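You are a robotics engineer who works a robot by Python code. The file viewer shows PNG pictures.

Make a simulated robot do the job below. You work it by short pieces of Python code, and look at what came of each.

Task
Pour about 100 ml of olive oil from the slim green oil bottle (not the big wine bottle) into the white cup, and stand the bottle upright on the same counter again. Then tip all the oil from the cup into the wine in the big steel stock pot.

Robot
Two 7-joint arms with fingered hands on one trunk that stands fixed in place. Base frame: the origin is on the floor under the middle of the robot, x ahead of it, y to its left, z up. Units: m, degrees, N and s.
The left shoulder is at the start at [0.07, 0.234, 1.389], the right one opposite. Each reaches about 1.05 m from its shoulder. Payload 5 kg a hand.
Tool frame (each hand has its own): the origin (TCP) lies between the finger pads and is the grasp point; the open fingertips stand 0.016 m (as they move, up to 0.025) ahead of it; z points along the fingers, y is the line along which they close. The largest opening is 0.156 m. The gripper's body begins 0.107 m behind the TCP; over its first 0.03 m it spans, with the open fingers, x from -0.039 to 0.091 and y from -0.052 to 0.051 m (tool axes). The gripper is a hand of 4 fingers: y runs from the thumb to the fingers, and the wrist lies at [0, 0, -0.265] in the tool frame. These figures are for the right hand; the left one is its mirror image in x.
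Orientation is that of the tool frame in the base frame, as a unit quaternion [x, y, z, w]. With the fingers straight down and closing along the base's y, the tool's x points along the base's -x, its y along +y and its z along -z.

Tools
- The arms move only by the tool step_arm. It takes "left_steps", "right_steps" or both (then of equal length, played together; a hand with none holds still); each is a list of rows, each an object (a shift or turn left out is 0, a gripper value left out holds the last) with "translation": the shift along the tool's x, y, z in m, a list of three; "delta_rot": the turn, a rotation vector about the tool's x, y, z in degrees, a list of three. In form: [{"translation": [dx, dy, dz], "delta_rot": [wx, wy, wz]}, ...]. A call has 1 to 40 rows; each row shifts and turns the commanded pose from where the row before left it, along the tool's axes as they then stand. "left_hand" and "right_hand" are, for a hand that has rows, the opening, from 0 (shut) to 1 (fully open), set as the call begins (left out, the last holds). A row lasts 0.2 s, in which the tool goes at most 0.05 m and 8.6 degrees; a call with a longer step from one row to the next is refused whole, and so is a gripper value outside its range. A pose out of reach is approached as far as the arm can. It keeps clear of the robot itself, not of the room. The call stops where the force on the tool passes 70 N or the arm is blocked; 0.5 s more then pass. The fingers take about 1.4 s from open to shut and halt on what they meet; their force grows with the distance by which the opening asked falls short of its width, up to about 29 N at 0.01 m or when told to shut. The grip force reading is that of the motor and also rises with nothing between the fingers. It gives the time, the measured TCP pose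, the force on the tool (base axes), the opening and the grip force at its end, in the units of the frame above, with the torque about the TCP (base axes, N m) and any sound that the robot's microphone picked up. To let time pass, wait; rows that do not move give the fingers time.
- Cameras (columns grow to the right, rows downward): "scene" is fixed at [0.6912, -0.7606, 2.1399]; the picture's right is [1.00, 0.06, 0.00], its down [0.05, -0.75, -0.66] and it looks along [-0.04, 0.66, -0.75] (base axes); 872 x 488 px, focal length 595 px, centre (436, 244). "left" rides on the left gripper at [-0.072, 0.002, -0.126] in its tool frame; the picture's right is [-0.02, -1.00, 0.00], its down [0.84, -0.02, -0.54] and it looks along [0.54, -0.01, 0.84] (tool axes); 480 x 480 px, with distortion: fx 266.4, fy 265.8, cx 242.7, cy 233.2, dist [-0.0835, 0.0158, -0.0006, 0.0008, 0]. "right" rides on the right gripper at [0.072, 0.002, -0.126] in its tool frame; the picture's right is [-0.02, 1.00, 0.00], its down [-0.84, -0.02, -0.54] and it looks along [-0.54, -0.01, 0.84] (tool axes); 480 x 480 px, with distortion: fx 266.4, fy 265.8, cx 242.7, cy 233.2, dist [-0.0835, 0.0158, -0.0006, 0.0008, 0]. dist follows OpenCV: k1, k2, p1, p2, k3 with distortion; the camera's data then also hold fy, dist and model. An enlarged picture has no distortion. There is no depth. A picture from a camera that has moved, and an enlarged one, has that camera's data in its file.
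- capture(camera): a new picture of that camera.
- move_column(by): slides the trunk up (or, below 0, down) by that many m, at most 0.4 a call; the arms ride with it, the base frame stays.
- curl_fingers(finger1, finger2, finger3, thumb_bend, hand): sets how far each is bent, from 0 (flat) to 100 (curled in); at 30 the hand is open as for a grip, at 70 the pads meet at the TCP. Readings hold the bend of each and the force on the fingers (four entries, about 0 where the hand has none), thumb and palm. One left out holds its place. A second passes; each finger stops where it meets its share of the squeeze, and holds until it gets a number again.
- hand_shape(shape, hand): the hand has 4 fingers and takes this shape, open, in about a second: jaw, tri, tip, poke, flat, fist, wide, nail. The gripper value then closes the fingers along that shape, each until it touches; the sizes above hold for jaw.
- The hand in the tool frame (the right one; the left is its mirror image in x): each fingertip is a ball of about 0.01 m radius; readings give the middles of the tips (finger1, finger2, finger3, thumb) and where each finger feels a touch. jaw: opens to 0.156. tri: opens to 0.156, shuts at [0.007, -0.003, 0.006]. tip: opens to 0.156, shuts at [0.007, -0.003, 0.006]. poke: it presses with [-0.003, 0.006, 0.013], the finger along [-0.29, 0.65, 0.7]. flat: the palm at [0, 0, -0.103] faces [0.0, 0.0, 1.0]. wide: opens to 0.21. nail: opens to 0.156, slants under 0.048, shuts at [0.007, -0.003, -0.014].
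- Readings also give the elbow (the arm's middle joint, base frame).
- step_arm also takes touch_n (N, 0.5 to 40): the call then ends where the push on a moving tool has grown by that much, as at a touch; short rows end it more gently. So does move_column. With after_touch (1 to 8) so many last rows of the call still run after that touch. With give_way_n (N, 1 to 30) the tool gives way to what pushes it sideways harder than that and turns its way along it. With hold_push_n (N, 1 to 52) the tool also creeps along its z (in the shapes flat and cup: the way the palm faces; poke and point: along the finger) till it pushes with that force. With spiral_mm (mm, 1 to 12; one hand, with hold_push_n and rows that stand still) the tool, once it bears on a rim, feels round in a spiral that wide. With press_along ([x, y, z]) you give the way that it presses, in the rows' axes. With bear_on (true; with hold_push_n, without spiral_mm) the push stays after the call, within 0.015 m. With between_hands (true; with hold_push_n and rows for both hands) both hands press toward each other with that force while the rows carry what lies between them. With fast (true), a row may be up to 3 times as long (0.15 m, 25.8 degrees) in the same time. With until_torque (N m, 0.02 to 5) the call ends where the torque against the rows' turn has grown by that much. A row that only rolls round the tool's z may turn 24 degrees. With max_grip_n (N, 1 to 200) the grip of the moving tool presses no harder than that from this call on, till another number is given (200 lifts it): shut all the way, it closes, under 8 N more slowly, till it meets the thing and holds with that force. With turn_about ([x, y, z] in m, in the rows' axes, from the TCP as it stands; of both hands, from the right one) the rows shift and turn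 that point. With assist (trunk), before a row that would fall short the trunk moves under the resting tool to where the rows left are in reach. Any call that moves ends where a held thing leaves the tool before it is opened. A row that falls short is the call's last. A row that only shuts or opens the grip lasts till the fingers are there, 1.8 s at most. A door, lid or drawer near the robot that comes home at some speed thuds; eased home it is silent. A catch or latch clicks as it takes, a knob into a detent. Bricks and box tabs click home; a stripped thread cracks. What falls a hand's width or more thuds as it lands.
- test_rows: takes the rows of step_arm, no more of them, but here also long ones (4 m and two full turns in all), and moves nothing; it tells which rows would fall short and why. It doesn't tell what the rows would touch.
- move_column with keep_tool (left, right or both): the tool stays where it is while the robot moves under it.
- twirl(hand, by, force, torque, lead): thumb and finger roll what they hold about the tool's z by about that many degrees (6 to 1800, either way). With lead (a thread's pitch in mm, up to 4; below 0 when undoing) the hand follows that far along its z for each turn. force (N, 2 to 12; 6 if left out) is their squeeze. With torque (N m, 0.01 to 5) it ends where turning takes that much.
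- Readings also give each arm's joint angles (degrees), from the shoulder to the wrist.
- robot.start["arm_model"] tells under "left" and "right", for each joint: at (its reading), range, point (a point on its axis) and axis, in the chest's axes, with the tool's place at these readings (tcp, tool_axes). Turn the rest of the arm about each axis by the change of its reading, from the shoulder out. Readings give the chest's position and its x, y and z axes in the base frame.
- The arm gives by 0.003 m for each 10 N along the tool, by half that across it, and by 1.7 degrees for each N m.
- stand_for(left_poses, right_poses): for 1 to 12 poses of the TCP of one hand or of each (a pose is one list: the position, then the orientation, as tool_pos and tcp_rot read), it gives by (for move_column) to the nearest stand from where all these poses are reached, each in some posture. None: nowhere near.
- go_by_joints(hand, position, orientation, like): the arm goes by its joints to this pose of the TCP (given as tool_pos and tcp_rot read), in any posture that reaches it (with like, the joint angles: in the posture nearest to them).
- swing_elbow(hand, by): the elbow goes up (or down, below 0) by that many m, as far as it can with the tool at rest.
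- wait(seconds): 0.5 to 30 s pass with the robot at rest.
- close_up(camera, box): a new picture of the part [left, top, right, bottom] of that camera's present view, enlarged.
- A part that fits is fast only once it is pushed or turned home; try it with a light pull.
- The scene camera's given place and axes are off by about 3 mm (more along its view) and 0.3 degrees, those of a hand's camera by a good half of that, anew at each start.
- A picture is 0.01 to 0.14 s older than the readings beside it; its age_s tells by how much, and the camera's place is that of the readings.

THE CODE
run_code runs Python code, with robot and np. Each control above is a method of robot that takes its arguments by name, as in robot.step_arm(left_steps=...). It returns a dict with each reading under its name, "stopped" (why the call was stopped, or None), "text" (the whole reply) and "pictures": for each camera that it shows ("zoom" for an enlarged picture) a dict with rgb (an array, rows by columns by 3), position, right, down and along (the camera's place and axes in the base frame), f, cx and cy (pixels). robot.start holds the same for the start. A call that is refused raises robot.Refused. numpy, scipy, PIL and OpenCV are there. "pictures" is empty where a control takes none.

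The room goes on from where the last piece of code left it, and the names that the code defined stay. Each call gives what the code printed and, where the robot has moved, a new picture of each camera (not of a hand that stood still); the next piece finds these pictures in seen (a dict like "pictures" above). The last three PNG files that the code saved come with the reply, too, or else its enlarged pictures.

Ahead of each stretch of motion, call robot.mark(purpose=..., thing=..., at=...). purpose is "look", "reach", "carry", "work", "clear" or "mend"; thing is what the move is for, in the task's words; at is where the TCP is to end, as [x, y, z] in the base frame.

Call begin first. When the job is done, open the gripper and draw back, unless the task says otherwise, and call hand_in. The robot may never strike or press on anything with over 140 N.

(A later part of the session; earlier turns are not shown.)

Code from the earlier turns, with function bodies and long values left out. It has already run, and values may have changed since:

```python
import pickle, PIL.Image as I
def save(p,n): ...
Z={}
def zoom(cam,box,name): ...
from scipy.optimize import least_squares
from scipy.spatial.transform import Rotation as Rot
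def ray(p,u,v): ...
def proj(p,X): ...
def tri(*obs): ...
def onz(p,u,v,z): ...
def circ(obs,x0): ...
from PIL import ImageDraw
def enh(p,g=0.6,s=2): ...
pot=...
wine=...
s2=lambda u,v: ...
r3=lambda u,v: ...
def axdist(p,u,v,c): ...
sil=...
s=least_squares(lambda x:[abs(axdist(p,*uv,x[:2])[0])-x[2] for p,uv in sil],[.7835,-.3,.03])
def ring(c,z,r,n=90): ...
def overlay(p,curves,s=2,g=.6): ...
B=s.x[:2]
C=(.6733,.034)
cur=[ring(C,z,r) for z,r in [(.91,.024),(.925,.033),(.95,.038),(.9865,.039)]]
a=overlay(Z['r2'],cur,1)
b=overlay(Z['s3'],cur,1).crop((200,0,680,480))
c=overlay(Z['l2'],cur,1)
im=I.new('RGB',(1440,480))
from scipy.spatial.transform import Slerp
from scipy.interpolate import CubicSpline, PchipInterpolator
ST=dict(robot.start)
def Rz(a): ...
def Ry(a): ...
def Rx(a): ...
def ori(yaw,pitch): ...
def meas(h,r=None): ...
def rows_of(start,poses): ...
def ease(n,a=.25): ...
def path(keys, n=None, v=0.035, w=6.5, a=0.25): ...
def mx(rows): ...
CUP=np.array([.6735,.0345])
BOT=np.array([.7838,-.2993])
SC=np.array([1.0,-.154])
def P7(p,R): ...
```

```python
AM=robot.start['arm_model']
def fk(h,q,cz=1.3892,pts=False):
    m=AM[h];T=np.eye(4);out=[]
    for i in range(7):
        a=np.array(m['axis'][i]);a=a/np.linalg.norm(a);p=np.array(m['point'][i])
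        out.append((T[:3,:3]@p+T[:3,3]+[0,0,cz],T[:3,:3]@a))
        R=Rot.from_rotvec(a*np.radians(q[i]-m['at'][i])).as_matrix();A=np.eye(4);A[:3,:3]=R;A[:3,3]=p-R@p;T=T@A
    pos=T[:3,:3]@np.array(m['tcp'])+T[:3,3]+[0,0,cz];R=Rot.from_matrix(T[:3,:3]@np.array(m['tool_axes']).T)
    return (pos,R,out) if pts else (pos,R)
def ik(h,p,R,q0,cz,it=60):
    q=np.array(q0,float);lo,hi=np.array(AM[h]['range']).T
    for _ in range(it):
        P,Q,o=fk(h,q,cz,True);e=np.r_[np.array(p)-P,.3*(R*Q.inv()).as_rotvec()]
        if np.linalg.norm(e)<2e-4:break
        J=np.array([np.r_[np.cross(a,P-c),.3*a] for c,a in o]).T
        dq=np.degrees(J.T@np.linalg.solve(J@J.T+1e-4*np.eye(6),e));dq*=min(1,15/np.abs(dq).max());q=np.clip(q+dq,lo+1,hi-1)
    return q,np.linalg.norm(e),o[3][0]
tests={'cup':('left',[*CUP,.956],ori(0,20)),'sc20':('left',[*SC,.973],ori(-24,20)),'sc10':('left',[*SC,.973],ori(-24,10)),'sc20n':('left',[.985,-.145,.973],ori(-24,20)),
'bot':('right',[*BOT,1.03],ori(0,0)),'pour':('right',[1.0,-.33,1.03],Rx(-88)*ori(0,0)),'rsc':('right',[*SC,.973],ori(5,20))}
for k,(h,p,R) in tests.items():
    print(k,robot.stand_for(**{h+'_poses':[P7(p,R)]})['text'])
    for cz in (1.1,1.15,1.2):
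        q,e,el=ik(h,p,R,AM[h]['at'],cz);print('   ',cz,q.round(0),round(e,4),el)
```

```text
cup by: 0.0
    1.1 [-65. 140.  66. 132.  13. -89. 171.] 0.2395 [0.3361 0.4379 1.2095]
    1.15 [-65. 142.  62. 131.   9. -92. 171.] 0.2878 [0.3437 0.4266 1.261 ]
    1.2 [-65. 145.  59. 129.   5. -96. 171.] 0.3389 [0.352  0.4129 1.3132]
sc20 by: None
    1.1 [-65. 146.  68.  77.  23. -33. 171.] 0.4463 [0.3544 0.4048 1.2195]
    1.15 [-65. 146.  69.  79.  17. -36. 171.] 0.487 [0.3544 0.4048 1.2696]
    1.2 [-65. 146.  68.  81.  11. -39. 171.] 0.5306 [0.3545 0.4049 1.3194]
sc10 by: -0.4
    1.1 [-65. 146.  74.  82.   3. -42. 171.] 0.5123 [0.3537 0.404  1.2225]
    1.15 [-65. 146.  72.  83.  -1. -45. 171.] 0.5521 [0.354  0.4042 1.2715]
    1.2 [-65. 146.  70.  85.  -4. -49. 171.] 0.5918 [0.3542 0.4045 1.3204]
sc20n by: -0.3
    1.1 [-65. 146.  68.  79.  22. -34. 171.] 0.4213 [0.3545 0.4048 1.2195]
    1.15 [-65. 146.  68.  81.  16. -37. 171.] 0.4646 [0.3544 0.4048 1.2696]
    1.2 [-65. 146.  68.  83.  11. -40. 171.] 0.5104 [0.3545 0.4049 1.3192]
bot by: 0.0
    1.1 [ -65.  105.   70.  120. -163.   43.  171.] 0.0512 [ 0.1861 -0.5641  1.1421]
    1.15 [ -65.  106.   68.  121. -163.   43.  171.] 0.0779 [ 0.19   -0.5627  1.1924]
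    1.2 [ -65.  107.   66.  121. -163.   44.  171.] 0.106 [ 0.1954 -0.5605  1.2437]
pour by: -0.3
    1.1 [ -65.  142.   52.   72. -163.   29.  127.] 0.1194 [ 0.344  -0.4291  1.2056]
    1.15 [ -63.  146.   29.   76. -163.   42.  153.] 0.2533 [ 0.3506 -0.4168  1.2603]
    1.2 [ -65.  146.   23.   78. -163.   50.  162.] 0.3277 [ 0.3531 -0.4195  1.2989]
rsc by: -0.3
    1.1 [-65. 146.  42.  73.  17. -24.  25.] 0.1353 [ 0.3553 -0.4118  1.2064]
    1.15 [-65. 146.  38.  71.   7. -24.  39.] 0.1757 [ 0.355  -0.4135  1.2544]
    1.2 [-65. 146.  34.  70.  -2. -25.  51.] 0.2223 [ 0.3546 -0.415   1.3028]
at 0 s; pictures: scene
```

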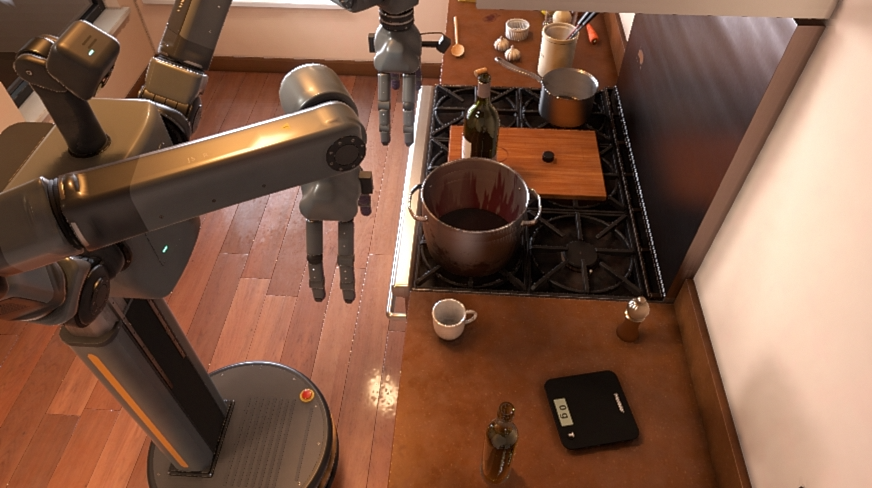

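```python
rng=np.random.default_rng(0)
def allik(h,p,R,cz,n=40):
    lo,hi=np.array(AM[h]['range']).T;S=[]
    for _ in range(n):
        q0=rng.uniform(lo*.8,hi*.8);q0[0]=rng.uniform(0,100);q0[1]=rng.uniform(10,70)
        q,e,el=ik(h,p,R,q0,cz,50)
        if e<1e-3:S.append((q,el))
    return sorted(S,key=lambda s:s[1][2])
tests['botA']=('right',[*BOT,1.02],Rx(180)*ori(0,0));tests['pourA']=('right',[1.0,-.33,1.03],Rx(92)*ori(0,0))
for k in ['cup','sc20','sc20n','bot','pour','botA','pourA']:
    h,p,R=tests[k];S=allik(h,p,R,1.14,24);print(k,len(S))
    for q,el in S[::max(1,len(S)//7)]: print('   ',q.round(0),el.round(2))
```

```text
cup 12
    [ 10.   6. -41. 121. -34. -70. 130.] [0.15 0.25 0.8 ]
    [ -3. -18. -32. 120. -43. -58. 110.] [0.08 0.11 0.81]
    [ -5. -21. -31. 119. -44. -56. 107.] [0.07 0.09 0.82]
    [ -5. -22. -31. 119. -45. -56. 106.] [0.07 0.09 0.82]
    [ -5. -22. -31. 119. -45. -56. 106.] [0.07 0.09 0.82]
    [ -5. -22. -31. 119. -45. -56. 106.] [0.07 0.09 0.82]
    [ -5. -22. -31. 119. -45. -56. 106.] [0.07 0.09 0.82]
    [ -5. -22. -31. 119. -45. -56. 106.] [0.07 0.09 0.82]
    [ -5. -22. -31. 119. -45. -56. 106.] [0.07 0.09 0.82]
    [ 21.  21. -50. 122. -26. -76. 145.] [0.21 0.34 0.83]
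    [ 40.  35. -67. 124. -16. -81. 163.] [0.27 0.41 0.92]
    [ 40.  36. -67. 124. -16. -81. 163.] [0.27 0.41 0.92]
sc20 14
    [ 64. -17. -34.  35.   5. -29. 110.] [0.38 0.11 1.02]
    [ 64. -18. -30.  34.   3. -29. 107.] [0.38 0.11 1.02]
    [ 67. -11. -50.  37.  13. -28. 120.] [0.39 0.14 1.02]
    [ 69.  -9. -59.  38.  16. -27. 126.] [0.4  0.15 1.03]
    [  73.   -7.  -44.   26. -142.   24.  -88.] [0.41 0.17 1.06]
    [  87.   -2. -112.   41.   31.  -17.  170.] [0.42 0.19 1.11]
    [  90.   -6. -113.   23.  -81.   12.  -76.] [0.42 0.17 1.13]
sc20n 17
    [ 57. -22. -18.  43.  -4. -33.  98.] [0.36 0.09 0.99]
    [ 57. -22. -17.  43.  -4. -33.  98.] [0.36 0.09 0.99]
    [ 57. -22. -17.  43.  -4. -33.  98.] [0.36 0.09 0.99]
    [ 61.  -9. -46.  46.   9. -32. 118.] [0.38 0.15 1.  ]
    [  76.    1.  -62.   36. -137.   25.  -73.] [0.41 0.21 1.07]
    [  93.    1. -123.   49.   23.  -16. -171.] [0.42 0.21 1.14]
    [  92.   -0. -107.   34. -107.   15.  -56.] [0.42 0.2  1.15]
    [  96.   -2. -118.   33.  -98.   12.  -53.] [0.42 0.19 1.16]
    [ 100.   -5. -135.   34.  -80.    7.  -54.] [0.42 0.18 1.18]
bot 15
    [  11.   -2.   18.  113. -151.   37.   61.] [ 0.17 -0.23  0.8 ]
    [  13.  -15.    7.  118.    5.  -41. -110.] [ 0.18 -0.15  0.82]
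    [  16.  -22.   28.  112. -148.   43.   37.] [ 0.19 -0.12  0.83]
    [  15.  -21.   10.  119.    7.  -43. -118.] [ 0.19 -0.11  0.83]
    [   9.   28.    5.  114. -163.   34.  103.] [ 0.15 -0.4   0.84]
    [ 12.  44. -20. 114. -22. -34. -25.] [ 0.15 -0.47  0.89]
    [ 22.  60. -36. 113. -29. -37.  -1.] [ 0.16 -0.53  0.97]
    [ 38.  69. -55. 112. -31. -40.  12.] [ 0.18 -0.55  1.03]
pour 19
    [  42.   10.   -9.   68.    0.  -20. -164.] [ 0.33 -0.29  0.9 ]
    [  43.    4.   16.   62. -139.   21.  -45.] [ 0.33 -0.26  0.91]
    [  43.   14.    2.   62. -141.   18.  -26.] [ 0.33 -0.32  0.91]
    [  46.   27.  -32.   65.  -20.  -16. -118.] [ 0.32 -0.38  0.94]
    [ 50. -16.  27.  71.  13. -30. 140.] [ 0.35 -0.15  0.94]
    [ 52. -17.  30.  71.  13. -30. 137.] [ 0.35 -0.15  0.95]
    [ 55. -20.  36.  71.  13. -32. 131.] [ 0.36 -0.13  0.97]
    [ 57. -22.  41.  71.  13. -33. 126.] [ 0.36 -0.12  0.98]
    [ 72.  45. -84.  62. -41. -20. -54.] [ 0.33 -0.46  1.06]
    [115.  -8. 146.  66. -11. -42.  44.] [ 0.4  -0.2   1.26]
botA 13
    [  10.   -3.   18.  112. -150.   36. -122.] [ 0.16 -0.22  0.8 ]
    [ 11.  -8.   4. 117.   3. -38.  79.] [ 0.17 -0.18  0.8 ]
    [  12.  -12.   22.  112. -148.   39. -132.] [ 0.17 -0.17  0.81]
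    [  8.  19.  -8. 115. -11. -33. 119.] [ 0.15 -0.34  0.81]
    [ 15. -22.  11. 118.   8. -42.  60.] [ 0.18 -0.11  0.83]
    [ 15. -22.  11. 118.   8. -42.  60.] [ 0.18 -0.11  0.83]
    [ 15. -22.  11. 118.   8. -42.  60.] [ 0.18 -0.11  0.83]
    [  8.  27. -12. 114. -16. -32. 132.] [ 0.15 -0.39  0.83]
    [   8.   27.    5.  114. -163.   32.  -78.] [ 0.15 -0.4   0.84]
    [ 14.  52. -27. 112. -28. -35. 169.] [ 0.15 -0.5   0.93]
    [ 15.  54. -28. 112. -28. -35. 171.] [ 0.16 -0.51  0.93]
    [  34.   68.  -52.  112.  -32.  -39. -168.] [ 0.17 -0.55  1.02]
    [ 119.   67. -146.  112.  -33.  -49. -136.] [ 0.22 -0.55  1.19]
pourA 13
    [ 43.  -0.   4.  70.   7. -23.  -8.] [ 0.33 -0.24  0.91]
    [ 43.  -0.   4.  70.   8. -23.  -8.] [ 0.33 -0.23  0.91]
    [ 43.  16. -17.  67.  -6. -18.  31.] [ 0.32 -0.32  0.91]
    [ 46.  26. -31.  65. -19. -16.  59.] [ 0.32 -0.37  0.93]
    [  50.  -14.   42.   62. -143.   29.  107.] [ 0.35 -0.17  0.94]
    [ 46.  27. -33.  65. -21. -16.  64.] [ 0.32 -0.38  0.94]
    [  52.  -16.   45.   62. -143.   29.  104.] [ 0.35 -0.16  0.94]
    [  47.   29.  -18.   64. -153.   16. -171.] [ 0.32 -0.39  0.95]
    [ 51.  33. -44.  63. -29. -16.  83.] [ 0.32 -0.41  0.96]
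    [  57.  -21.   57.   63. -146.   32.   95.] [ 0.36 -0.13  0.97]
    [ 52.  35. -47.  63. -31. -16.  88.] [ 0.32 -0.42  0.97]
    [ 67.  43. -74.  62. -40. -19. 118.] [ 0.33 -0.45  1.04]
    [ 74.  45. -86.  62. -41. -21. 128.] [ 0.33 -0.46  1.07]
at 0 s; pictures: none, as the robot has not moved
```

```python
DZ=.27
Lpre=(np.array([*CUP,.956])-ori(-3,20).apply([0,0,.10])+[0,0,DZ],ori(-3,20))
Rpre=(np.array([*BOT,1.03])-ori(0,0).apply([0,0,.10])+[0,0,DZ],ori(0,0))
l=rows_of(meas('left'),path([meas('left'),Lpre]));r=rows_of(meas('right'),path([meas('right'),Rpre]))
t=robot.test_rows(left_steps=l);print(t['text']);print({k:v for k,v in t.items() if k not in('pictures','text')})
print(robot.test_rows(right_steps=r)['text'])
for h,pre,q0 in (('left',Lpre,[25,25,-55,128,-22,-85,150]),('left',Lpre,[25,25,-55,128,155,85,-30]),('right',Rpre,[17,52,-28,125,-26,-45,-12])):
    q,e,el=ik(h,*pre,q0,1.3892);print(h,q.round(0),e,el,pre[0])
    for s in np.linspace(0,1,11):
        P,Q,o=fk(h,np.array(AM[h]['at'])*(1-s)+q*s,pts=True);print('  ',P.round(2),Q.apply([0,0,1]).round(2),'wr',o[5][0].round(2),'el',o[3][0].round(2))
```

```text
left hand would fall short: row 9, 10, 11, 12, 13, 14, 15 (row 9: joint 2, 7 at its end (1 is at the shoulder); short by 0.017 m and 5.0 degrees; another posture of the arm reaches the last pose; with assist the robot looks for a place from which the rows are in reach)
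left fingertips at the last pose, as now bent (base frame): [[0.598, 0.127, 1.279], [0.582, 0.128, 1.238], [0.573, -0.048, 1.238], [0.589, -0.049, 1.279]]
{'stopped': None, 'left hand would fall short': 'row 9, 10, 11, 12, 13, 14, 15 (row 9: joint 2, 7 at its end (1 is at the shoulder); short by 0.017 m and 5.0 degrees; another posture of the arm reaches the last pose; with assist the robot looks for a place from which the rows are in reach)', 'left fingertips at the last pose, as now bent (base frame)': [[0.598, 0.127, 1.279], [0.582, 0.128, 1.238], [0.573, -0.048, 1.238], [0.589, -0.049, 1.279]]}
every row is in reach
right fingertips at the last pose, as now bent (base frame): [[0.69, -0.212, 1.278], [0.69, -0.212, 1.322], [0.69, -0.386, 1.322], [0.69, -0.386, 1.278]]
left [ 23.  29. -56. 139. -23. -88. 146.] 3.035837871691541e-05 [0.2136 0.3787 1.1014] [0.5797 0.0394 1.2602]
   [0.56 0.2  1.44] [ 0.  0. -1.] wr [0.56 0.2  1.7 ] el [0.2  0.43 1.65]
   [0.59 0.35 1.41] [ 0.1   0.11 -0.99] wr [0.56 0.32 1.67] el [0.17 0.49 1.61]
   [0.59 0.47 1.36] [ 0.13  0.22 -0.97] wr [0.55 0.41 1.62] el [0.14 0.53 1.56]
   [0.58 0.55 1.3 ] [ 0.14  0.31 -0.94] wr [0.54 0.46 1.55] el [0.12 0.56 1.5 ]
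   [0.57 0.58 1.22] [ 0.15  0.37 -0.92] wr [0.53 0.48 1.46] el [0.11 0.58 1.43]
   [0.57 0.56 1.15] [ 0.21  0.4  -0.89] wr [0.52 0.46 1.39] el [0.1  0.58 1.36]
   [0.59 0.5  1.1 ] [ 0.31  0.4  -0.86] wr [0.5  0.4  1.33] el [0.11 0.57 1.29]
   [0.61 0.4  1.08] [ 0.47  0.36 -0.81] wr [0.49 0.31 1.29] el [0.13 0.54 1.22]
   [0.63 0.28 1.1 ] [ 0.65  0.26 -0.72] wr [0.45 0.21 1.29] el [0.15 0.5  1.17]
   [0.62 0.15 1.16] [ 0.82  0.11 -0.57] wr [0.4  0.12 1.31] el [0.18 0.44 1.13]
   [0.58 0.04 1.26] [ 0.94 -0.05 -0.34] wr [0.33 0.05 1.35] el [0.21 0.38 1.1 ]
left [  4.   8. -24. 143. 163.  80. -71.] 0.034229129371820106 [0.1222 0.2692 1.042 ] [0.5797 0.0394 1.2602]
   [0.56 0.2  1.44] [ 0.  0. -1.] wr [0.56 0.2  1.7 ] el [0.2  0.43 1.65]
   [0.6  0.22 1.41] [ 0.14 -0.36 -0.92] wr [0.56 0.31 1.65] el [0.17 0.49 1.6 ]
   [0.64 0.23 1.39] [ 0.32 -0.63 -0.71] wr [0.55 0.4  1.58] el [0.14 0.54 1.54]
   [0.67 0.25 1.38] [ 0.51 -0.76 -0.41] wr [0.53 0.45 1.48] el [0.12 0.57 1.47]
   [0.69 0.27 1.36] [ 0.68 -0.72 -0.1 ] wr [0.51 0.46 1.39] el [0.1  0.59 1.38]
   [0.71 0.28 1.35] [ 0.82 -0.55  0.14] wr [0.49 0.42 1.31] el [0.09 0.58 1.3 ]
   [0.72 0.28 1.31] [ 0.92 -0.3   0.25] wr [0.47 0.36 1.25] el [0.08 0.54 1.22]
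   [0.71 0.26 1.28] [ 0.98 -0.07  0.21] wr [0.45 0.28 1.22] el [0.09 0.49 1.15]
   [0.69 0.21 1.24] [1.   0.08 0.05] wr [0.43 0.19 1.23] el [0.09 0.43 1.1 ]
   [0.65 0.13 1.22] [ 0.98  0.09 -0.18] wr [0.39 0.11 1.27] el [0.11 0.35 1.06]
   [0.59 0.04 1.23] [ 0.92 -0.02 -0.38] wr [0.35 0.05 1.33] el [0.12 0.27 1.04]
right [ -8.  65. -11. 131. -28. -41.  -4.] 3.028864729076525e-05 [ 0.0801 -0.5492  1.2317] [ 0.6838 -0.2993  1.3   ]
   [ 0.51 -0.16  1.44] [ 0. -0. -1.] wr [ 0.51 -0.16  1.7 ] el [ 0.16 -0.41  1.68]
   [ 0.55 -0.17  1.42] [ 0.12  0.21 -0.97] wr [ 0.52 -0.23  1.67] el [ 0.16 -0.46  1.65]
   [ 0.59 -0.17  1.4 ] [ 0.26  0.4  -0.88] wr [ 0.52 -0.28  1.63] el [ 0.15 -0.49  1.61]
   [ 0.62 -0.18  1.39] [ 0.39  0.54 -0.74] wr [ 0.51 -0.32  1.59] el [ 0.14 -0.53  1.58]
   [ 0.65 -0.19  1.39] [ 0.53  0.62 -0.58] wr [ 0.51 -0.35  1.54] el [ 0.13 -0.55  1.53]
   [ 0.67 -0.2   1.38] [ 0.66  0.64 -0.4 ] wr [ 0.5  -0.37  1.49] el [ 0.12 -0.57  1.48]
   [ 0.69 -0.22  1.38] [ 0.77  0.59 -0.24] wr [ 0.48 -0.38  1.44] el [ 0.11 -0.58  1.43]
   [ 0.7  -0.24  1.37] [ 0.87  0.48 -0.1 ] wr [ 0.47 -0.37  1.39] el [ 0.1  -0.58  1.38]
   [ 0.7  -0.26  1.35] [ 0.94  0.34 -0.01] wr [ 0.45 -0.35  1.35] el [ 0.09 -0.58  1.33]
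   [ 0.7  -0.28  1.33] [0.98 0.17 0.03] wr [ 0.44 -0.33  1.32] el [ 0.09 -0.57  1.28]
   [ 0.68 -0.3   1.3 ] [ 1. -0. -0.] wr [ 0.42 -0.3   1.3 ] el [ 0.08 -0.55  1.23]
at 0 s; pictures: scene
```

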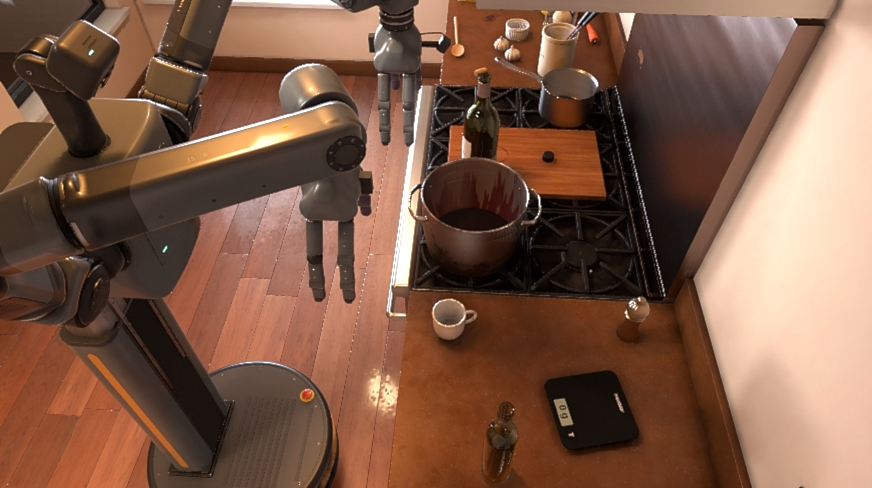

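```python
DZ=.29
LG=ori(-10,20);RG=ori(0,0)
Lg=np.array([*CUP,.956])-LG.apply([0,0,.004]);Rg=np.array([*BOT,1.03])
Lpre=(Lg-LG.apply([0,0,.085])+[0,0,DZ+.01],LG)
Rpre=(Rg-RG.apply([0,0,.09])+[0,0,DZ+.01],RG)
qr,e,el=ik('right',*Rpre,[0,58,-18,128,-27,-43,-8],1.3892);print(qr,e,el)
ql,e,el=ik('left',*Lpre,[25,25,-55,128,-22,-85,150],1.3892);print(ql,e,el)
def show(r,hs=('left','right')):
    global ST;ST=r
    print('t',r['clock'],'stopped',r['stopped'],'chest',r.get('chest position'),{k:v for k,v in r.items() if 'sound' in k or 'short' in k or 'hear' in k})
    for h in hs:
        if h+'_tool_pos' in r: print(' ',h,r[h+'_tool_pos'],'z',meas(h,r)[1].apply([0,0,1]).round(3),'F',r[h+'_wrist_force'],'T',r[h+'_wrist_torque'],'w',r[h+'_width'],'g',r[h+'_gripper_force'],'q',r[h+'_joint angles'],'el',r[h+'_elbow'])
robot.mark(purpose='reach',thing='slim green oil bottle',at=[float(x) for x in Rpre[0]])
r=robot.go_by_joints(hand='right',position=[float(x) for x in Rpre[0]],orientation=[float(x) for x in RG.as_quat()],like=[float(x) for x in qr]);show(r)
robot.mark(purpose='reach',thing='white cup',at=[float(x) for x in Lpre[0]])
try:
    r=robot.go_by_joints(hand='left',position=[float(x) for x in Lpre[0]],orientation=[float(x) for x in LG.as_quat()],like=[float(x) for x in ql]);show(r)
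except robot.Refused as e: print('refused',e)
print(r['text'])
```

```text
[ -2.1622  64.5263 -12.1551 131.2446 -21.2299 -42.2923  -9.666 ] 5.0625628932936984e-05 [ 0.096  -0.5478  1.2308]
[ 23.757   33.1126 -49.1633 142.9467 -11.7476 -82.8211 141.1068] 7.82892528583562e-07 [0.2136 0.4048 1.1161]
t 4.8 stopped None chest [0.0005, -0.0001, 1.3914] {}
  left [0.5644, 0.199, 1.4381] z [ 0.  0. -1.] F [0.4, 0.6, -0.1] T [0.01, 0.01, 0.03] w 0.1561 g 0.0 q [-22.5, 142.1, 49.9, 99.8, 138.7, -93.5, 134.5] el [0.2001, 0.432, 1.654]
  right [0.6947, -0.2996, 1.3301] z [1.    0.001 0.   ] F [0.0, -0.5, -0.1] T [0.04, -0.01, -0.02] w 0.1557 g 0.2 q [-30.3, 96.6, 10.0, 130.1, -28.0, -47.2, 27.0] el [0.1206, -0.5825, 1.4113]
t 15.4 stopped None chest [-0.0002, 0.0003, 1.3889] {}
  left [0.5913, 0.0487, 1.2864] z [ 0.924 -0.164 -0.345] F [-0.2, 0.4, -0.1] T [0.03, -0.01, -0.03] w 0.1561 g 0.1 q [108.5, 56.1, -98.1, 139.6, -147.5, 72.3, -3.3] el [0.2842, 0.5081, 1.4564]
  right [0.6947, -0.2982, 1.3288] z [1. 0. 0.] F [-0.1, -0.1, -0.1] T [0.02, 0.03, 0.01] w 0.1557 g 0.1 q [-31.5, 95.8, 11.4, 130.3, -27.7, -46.9, 26.0] el [0.1214, -0.5854, 1.4105]
clock: 15.4
left_tool_pos: [0.5913, 0.0487, 1.2864]
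left_tcp_rot: [0.071, 0.817, -0.051, 0.57]
left_wrist_force: [-0.2, 0.4, -0.1]
left_wrist_torque: [0.03, -0.01, -0.03]
left_width: 0.1561
left_gripper_force: 0.1
left_shape: jaw
left_bend: [30.0, 30.0, 30.0, 30.0]
left_finger forces: [0.0, 0.1, 0.2, 0.0, 0.1, 0.0]
left_fingertips: [[-0.0216, 0.0877, 0.007], [0.0215, 0.0879, 0.0057], [0.0221, -0.0879, 0.0057], [-0.0221, -0.0885, 0.0065]]
left_joint angles: [108.5, 56.1, -98.1, 139.6, -147.5, 72.3, -3.3]
left_elbow: [0.2842, 0.5081, 1.4564]
right_tool_pos: [0.6947, -0.2982, 1.3288]
right_tcp_rot: [0.002, 0.707, 0.002, 0.707]
right_wrist_force: [-0.1, -0.1, -0.1]
right_wrist_torque: [0.02, 0.03, 0.01]
right_width: 0.1557
right_gripper_force: 0.1
right_shape: jaw
right_bend: [30.0, 30.0, 30.0, 30.0]
right_finger forces: [0.0, 0.0, 0.1, 0.0, 0.0, 0.0]
right_fingertips: [[0.0218, 0.0868, 0.0064], [-0.0229, 0.0866, 0.0062], [-0.0225, -0.0865, 0.0059], [0.0221, -0.0875, 0.0056]]
right_joint angles: [-31.5, 95.8, 11.4, 130.3, -27.7, -46.9, 26.0]
right_elbow: [0.1214, -0.5854, 1.4105]
trunk travel left (down, up): [-0.775, 0.165]
chest position: [-0.0002, 0.0003, 1.3889]
chest axes: [[1.0, 0.0, 0.0], [0.0, 1.0, -0.0001], [0.0, 0.0001, 1.0]]
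at 15 s; pictures: scene, right, left
```

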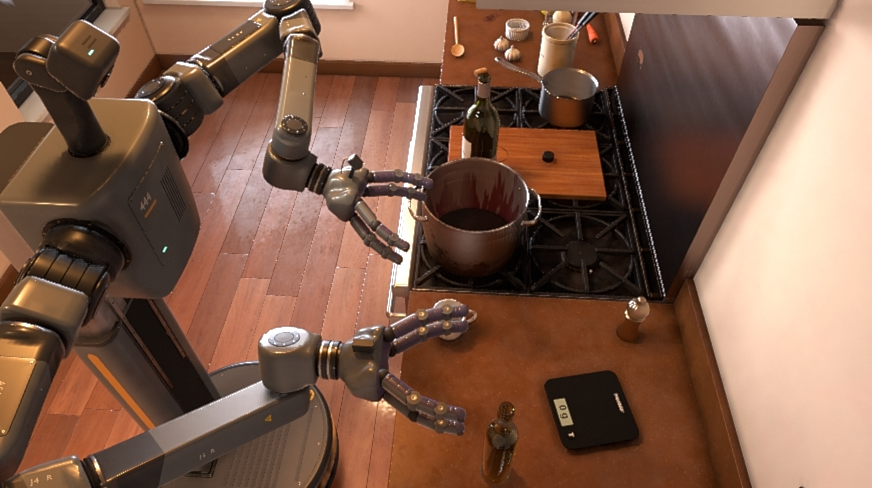

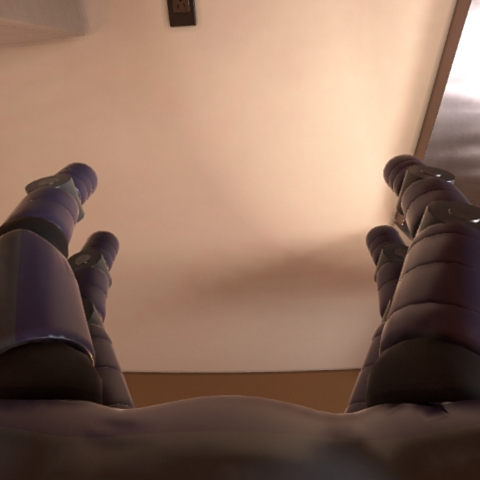

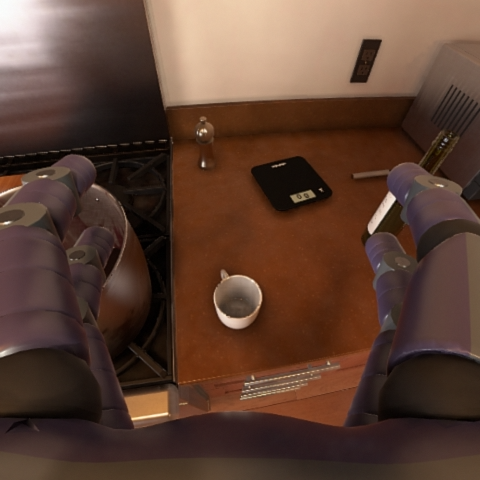

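```python
import time
ZC=.91;CUPH=.076;ZS=.927
# cup in hand
cup_in_tool=LG.inv().apply(np.array([*CUP,ZC])-Lg)   # cup base centre, tool axes
def cup_at(xy,z,yaw):
    R=ori(yaw,20);return np.array([*xy,z])-R.apply(cup_in_tool),R
def cup_tilt(th,lip,az,beta=40):
    R0=ori(0,20);d=np.array([np.cos(np.radians(-beta)),np.sin(np.radians(-beta)),0])
    lip_t=cup_in_tool+R0.inv().apply(d*.039+[0,0,CUPH])
    R=Rot.from_rotvec(np.cross([0,0,1],d)*np.radians(th))*R0
    z=R.apply([0,0,1]);R=Rz(az-np.degrees(np.arctan2(z[1],z[0])))*R
    return np.array(lip)-R.apply(lip_t),R
HB=.2835;GH=.12
def bot_tilt(th,lip,spin=0,yaw=0):
    T=Rz(yaw)*Rx(-th);R=T*ori(spin,0)
    return np.array(lip)-T.apply([0,.012,HB-GH]),R
SC=np.array([.988,-.151])
up=lambda ps:[(p+[0,0,DZ],R) for p,R in ps]
Ls=[(Lg,LG),cup_at(CUP,.96,-10),cup_at(SC,.96,-24),cup_at(SC,ZS,-24),cup_at(SC-.13*np.array([.91,-.41]),.98,-24),cup_at(SC,ZS,-24),cup_at(SC,.97,-24),cup_at((.75,.05),1.14,-5),
    cup_tilt(0,(.73,.29,1.225),5),cup_tilt(30,(.73,.3,1.2),5),cup_tilt(60,(.72,.3,1.17),5),cup_tilt(90,(.72,.3,1.15),5),cup_tilt(125,(.72,.3,1.14),5),cup_tilt(60,(.72,.3,1.17),5),cup_tilt(0,(.73,.29,1.225),5),cup_at(CUP,1.1,-10),(Lg,LG)]
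print(robot.test_rows(left_steps=rows_of(meas('left'),up(Ls)))['text'])
Rs=[(Rg,RG),(Rg+[0,0,.04],RG),bot_tilt(35,(.89,-.22,1.19),7),bot_tilt(72,(.988,-.163,1.06),15),bot_tilt(92,(.988,-.163,1.03),15),bot_tilt(72,(.988,-.163,1.06),15),(Rg+[0,0,.04],RG),(Rg,RG)]
print(robot.test_rows(right_steps=rows_of(meas('right'),up(Rs)))['text'])
zoom('left',[200,260,280,340],'l4');zoom('left',[240,140,340,240],'l5')
print(Z['l4']['position'])
overlay(Z['l4'],[ring(CUP,.985,.039),ring(CUP,.91,.024)],2).save('l4.png')
overlay(Z['l5'],[ring(SC,ZS,.025),ring(SC,ZS,.039)],2).save('l5.png')
```

```text
left hand would fall short: row 13 (row 13: joint 7 at its end (1 is at the shoulder); short by 0.019 m and 28.0 degrees; another posture of the arm reaches the last pose; with assist the robot looks for a place from which the rows are in reach)
left fingertips at the last pose, as now bent (base frame): [[0.698, 0.12, 1.267], [0.683, 0.123, 1.225], [0.653, -0.051, 1.225], [0.668, -0.053, 1.266]]
every row is in reach
right fingertips at the last pose, as now bent (base frame): [[0.789, -0.214, 1.299], [0.789, -0.213, 1.343], [0.789, -0.387, 1.344], [0.789, -0.388, 1.3]]
l4 (480, 480, 3) {'position': array([0.4986, 0.0679, 1.398 ]), 'right': array([-0.1688, -0.9853,  0.0234]), 'down': array([-0.7912,  0.1214, -0.5994]), 'along': array([ 0.5878, -0.1197, -0.8001]), 'f': 1560.3, 'cx': 256.2, 'cy': -157.5, 'age_s': 0.038}
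l5 (480, 480, 3) {'position': array([0.4986, 0.0679, 1.398 ]), 'right': array([-0.1688, -0.9853,  0.0234]), 'down': array([-0.7912,  0.1214, -0.5994]), 'along': array([ 0.5878, -0.1197, -0.8001]), 'f': 1251.9, 'cx': 13.3, 'cy': 447.6, 'age_s': 0.038}
[0.4986 0.0679 1.398 ]
at 15 s; pictures: scene, l4.png, l5.png
```

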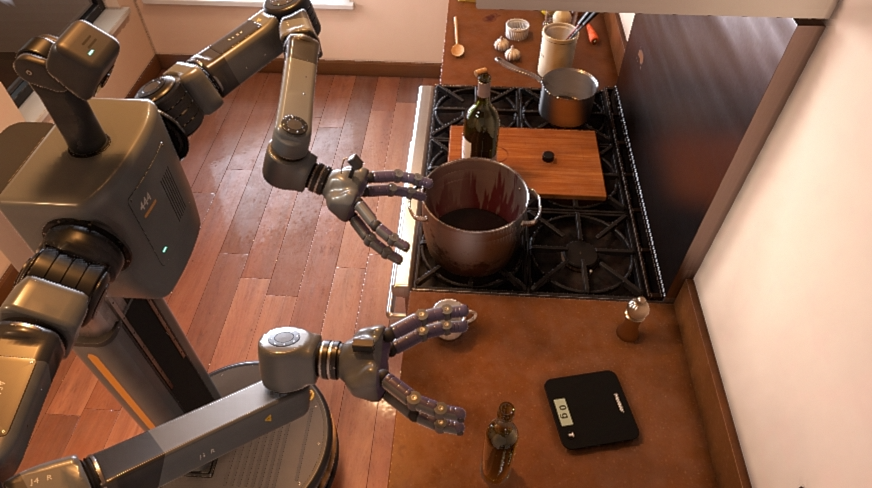

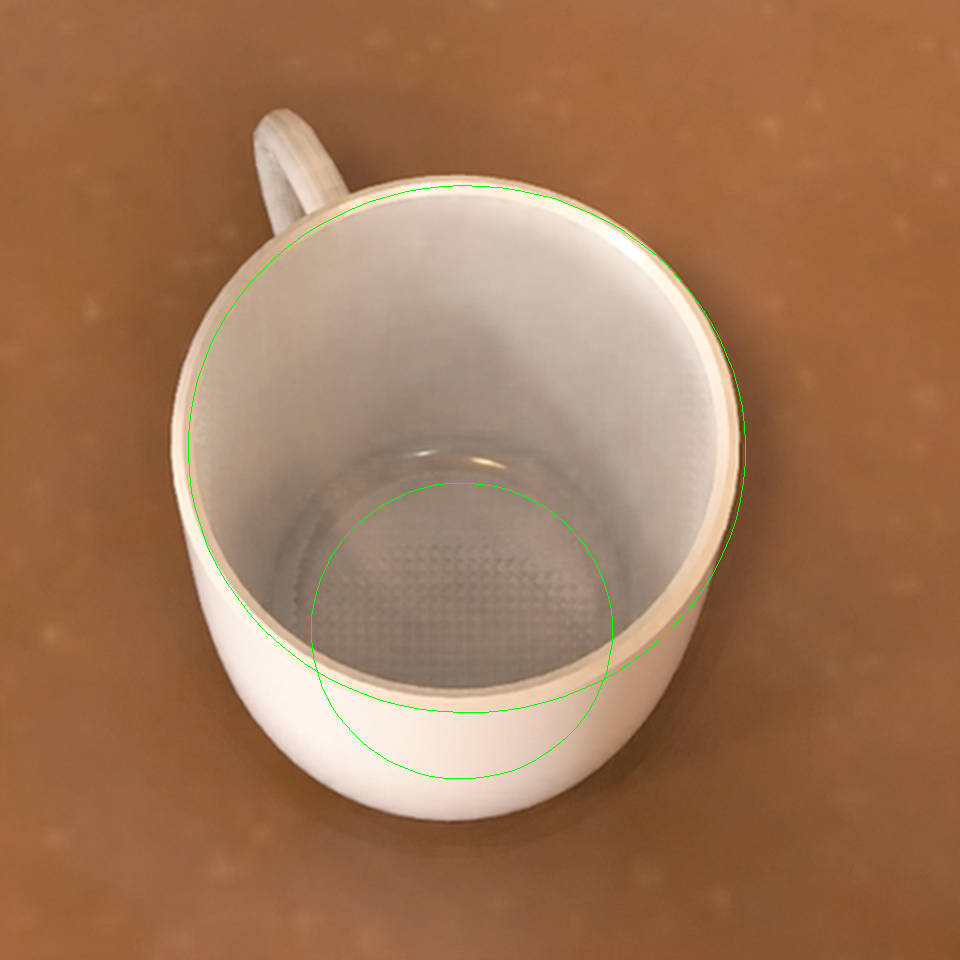

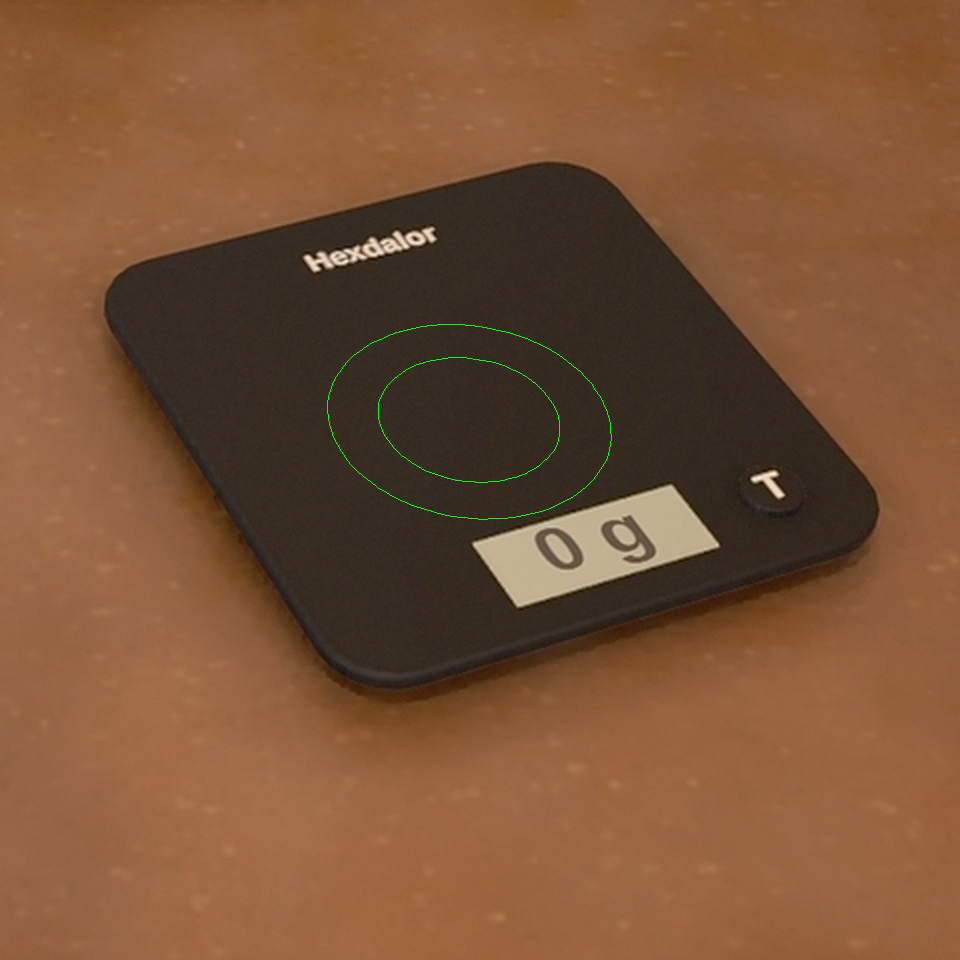

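```python
CUP=np.array([.674,.0358]);Lg=np.array([*CUP,.956])-LG.apply([0,0,.004])
for az1,az2,beta in [(0,-20,40),(5,25,40),(10,40,40),(5,5,25),(10,30,25),(0,-35,40)]:
    Ls=[(Lg,LG),cup_at(CUP,.96,-10),cup_at(SC,.96,-24),cup_at(SC,ZS,-24),cup_at(SC,.97,-24),cup_at((.75,.05),1.14,-5),
    cup_tilt(0,(.73,.29,1.225),az1,beta)]+[cup_tilt(th,(.72,.3,np.interp(th,[0,60,90,130],[1.225,1.17,1.15,1.14])),az1+(az2-az1)*th/130,beta) for th in (30,60,90,100,110,120,130)]
    print(az1,az2,beta,robot.test_rows(left_steps=rows_of(meas('left'),up(Ls)))['text'].split('\n')[0][:200])
```

```text
0 -20 40 left hand would fall short: row 10, 11, 12, 13, 14 (row 10: joint 7 at its end (1 is at the shoulder); short by 0.012 m and 22.0 degrees; another posture of the arm reaches the last pose; with assist 
5 25 40 every row is in reach
10 40 40 every row is in reach
5 5 25 left hand would fall short: row 10, 11, 12, 13, 14 (row 10: joint 7 at its end (1 is at the shoulder); short by 0.011 m and 18.0 degrees; another posture of the arm reaches the last pose; with assist 
10 30 25 left hand would fall short: row 11, 12, 13 (row 11: joint 7 at its end (1 is at the shoulder); short by 0.004 m and 7.0 degrees; another posture of the arm reaches the last pose; with assist the robot
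0 -35 40 left hand would fall short: row 10, 11, 12, 13, 14 (row 10: joint 7 at its end (1 is at the shoulder); short by 0.021 m and 35.0 degrees; another posture of the arm reaches the last pose; with assist
at 15 s; pictures: scene
```

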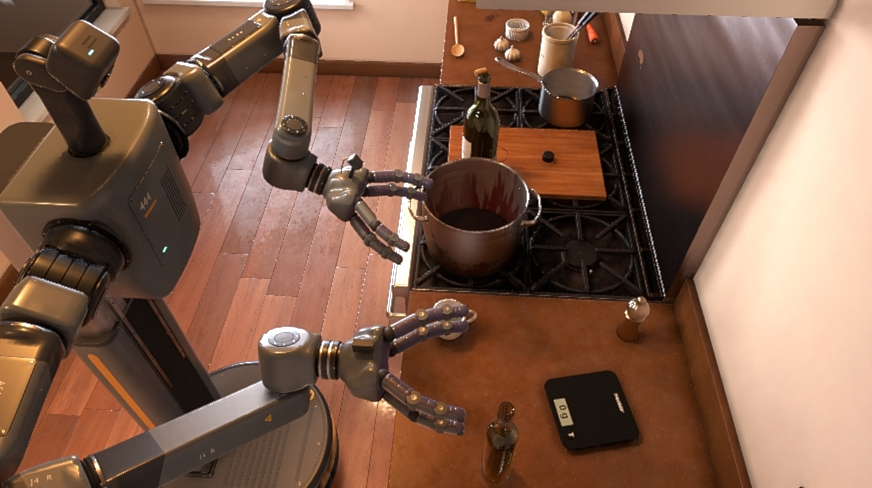

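```python
robot.mark(purpose='reach',thing='white cup',at=[.5913,.0487,.9964])
r=robot.move_column(by=-DZ);show(r)
```

```text
t 20.0 stopped None chest [0.0019, 0.0, 1.1014] {}
  left [0.5916, 0.0478, 0.9962] z [ 0.925 -0.163 -0.343] F [-0.6, -0.1, 0.4] T [0.01, -0.01, 0.0] w 0.1561 g 0.1 q [109.3, 55.9, -98.8, 139.6, -147.4, 72.3, -2.8] el [0.2817, 0.5086, 1.1709]
  right [0.6943, -0.2992, 1.0396] z [ 1.    -0.001 -0.   ] F [0.3, 1.0, 0.3] T [0.03, 0.0, 0.0] w 0.1557 g 0.0 q [-29.4, 96.6, 9.0, 130.1, -28.0, -47.1, 27.1] el [0.1227, -0.5827, 1.1214]
at 20 s; pictures: scene, right, left
```

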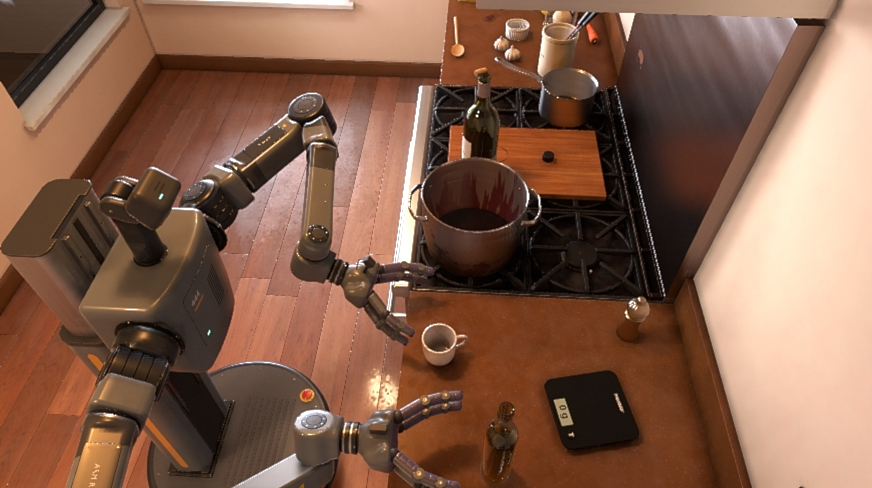

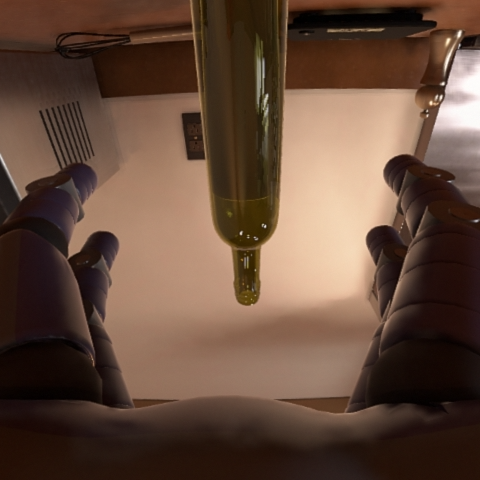

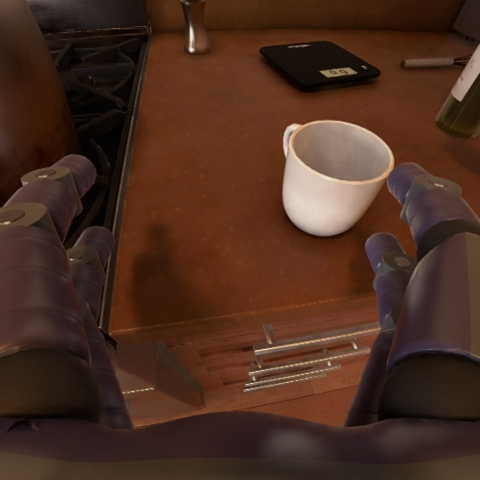

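```python
print(r['text'])
zoom('scene',[405,305,485,385],'s7');zoom('left',[265,105,405,245],'l6')
a=np.asarray(robot.start['pictures']['scene']['rgb']).astype(int);b=np.asarray(seen['scene']['rgb']).astype(int)
I.fromarray(np.clip(np.abs(a-b)*3,0,255).astype('uint8')).save('diff.png')
```

```text
clock: 20.0
left_tool_pos: [0.5916, 0.0478, 0.9962]
left_tcp_rot: [0.071, 0.816, -0.05, 0.571]
left_wrist_force: [-0.6, -0.1, 0.4]
left_wrist_torque: [0.01, -0.01, 0.0]
left_width: 0.1561
left_gripper_force: 0.1
left_shape: jaw
left_bend: [30.0, 30.0, 30.0, 30.0]
left_finger forces: [0.0, 0.0, 0.0, 0.0, 0.0, 0.0]
left_fingertips: [[-0.0216, 0.0877, 0.007], [0.0215, 0.0879, 0.0057], [0.0221, -0.0879, 0.0057], [-0.0221, -0.0885, 0.0065]]
left_joint angles: [109.3, 55.9, -98.8, 139.6, -147.4, 72.3, -2.8]
left_elbow: [0.2817, 0.5086, 1.1709]
right_tool_pos: [0.6943, -0.2992, 1.0396]
right_tcp_rot: [0.002, 0.707, 0.001, 0.707]
right_wrist_force: [0.3, 1.0, 0.3]
right_wrist_torque: [0.03, 0.0, 0.0]
right_width: 0.1557
right_gripper_force: 0.0
right_shape: jaw
right_bend: [30.0, 30.0, 30.0, 30.0]
right_finger forces: [0.1, 0.0, 0.0, 0.1, 0.0, 0.0]
right_fingertips: [[0.0218, 0.0868, 0.0064], [-0.0229, 0.0866, 0.0062], [-0.0225, -0.0865, 0.0059], [0.0221, -0.0875, 0.0056]]
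right_joint angles: [-29.4, 96.6, 9.0, 130.1, -28.0, -47.1, 27.1]
right_elbow: [0.1227, -0.5827, 1.1214]
trunk travel left (down, up): [-0.485, 0.455]
chest position: [0.0019, 0.0, 1.1014]
chest axes: [[1.0, 0.0, -0.0002], [0.0, 1.0, 0.0], [0.0002, 0.0, 1.0]]
s7 (488, 872, 3) {'position': array([ 0.6912, -0.7606,  2.1399]), 'right': array([0.9981, 0.0611, 0.    ]), 'down': array([ 0.046 , -0.7518, -0.6578]), 'along': array([-0.0402,  0.6565, -0.7532]), 'f': 3631.2, 'cx': 381.1, 'cy': -372.1, 'age_s': 0.03}
l6 (480, 480, 3) {'position': array([0.4987, 0.0674, 1.1084]), 'right': array([-0.1677, -0.9856,  0.0229]), 'down': array([-0.7912,  0.1208, -0.5995]), 'along': array([ 0.5881, -0.1187, -0.8001]), 'f': 865.1, 'cx': -72.6, 'cy': 438.7, 'age_s': 0.035}
at 20 s; pictures: s7.png, l6.png, diff.png
```

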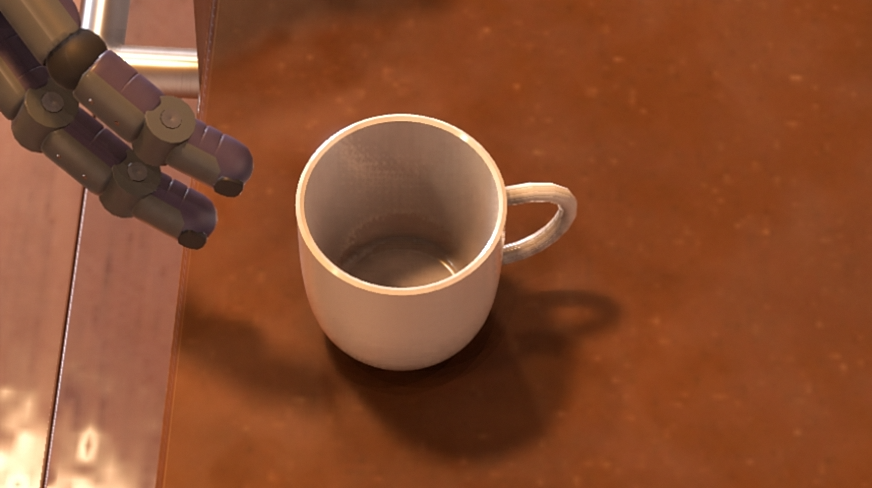

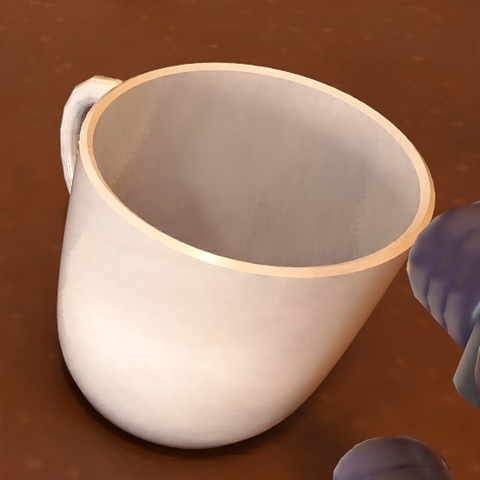

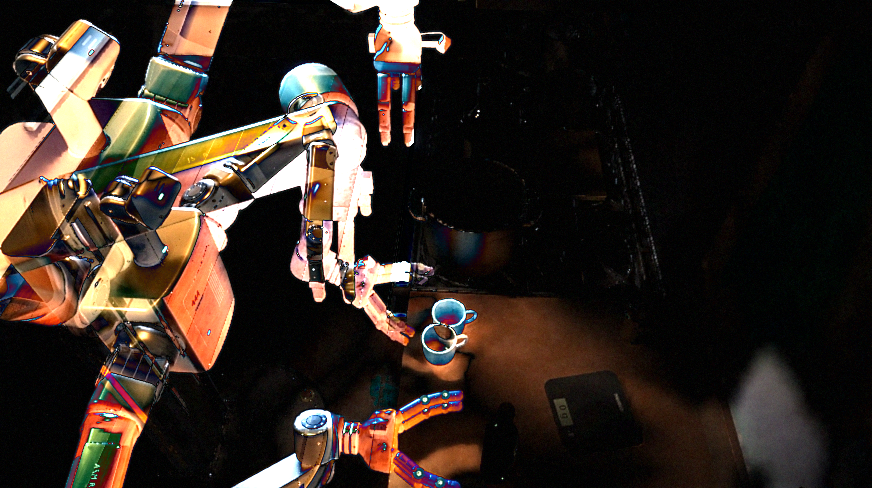

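```python
o1=(Z['s7'],[(295,203),(400,114),(508,204),(400,296),(327,141),(478,144),(324,264),(476,267)])
o2=(Z['l6'],[(80,142),(210,62),(435,197),(305,277),(120,82),(360,100),(130,222),(400,254)])
x,e=circ([o1,o2],[.66,-.03,.985,.039]);print(x,e)
print('handle',tri((Z['s7'],576,205),(Z['l6'],70,98)))
zoom('right',[140,0,350,320],'r5')
overlay(Z['r5'],[ring(BOT,z,rr) for z,rr in [(.96,.031),(1.0585,.031),(1.09,.031),(1.125,.015),(1.1935,.0135)]],2).save('a.png')
overlay(Z['l6'],[ring(x[:2],z,rr) for z,rr in [(.91,.026),(.92,.033),(.933,.037),(.956,.039),(x[2],x[3])]],2).save('b.png')
```

```text
[ 0.6547 -0.0386  0.9896  0.0395] 0.001407573286778964
handle (array([ 0.7207, -0.0181,  0.9642]), [0.002, 0.002])
r5 (480, 480, 3) {'position': array([ 0.567 , -0.2982,  0.9693]), 'right': array([0.0003, 0.9996, 0.0274]), 'down': array([-0.5439, -0.0229,  0.8388]), 'along': array([ 0.8391, -0.0152,  0.5437]), 'f': 375.8, 'cx': 236.8, 'cy': 354.3, 'age_s': 0.024}
at 20 s; pictures: r5.png, a.png, b.png
```

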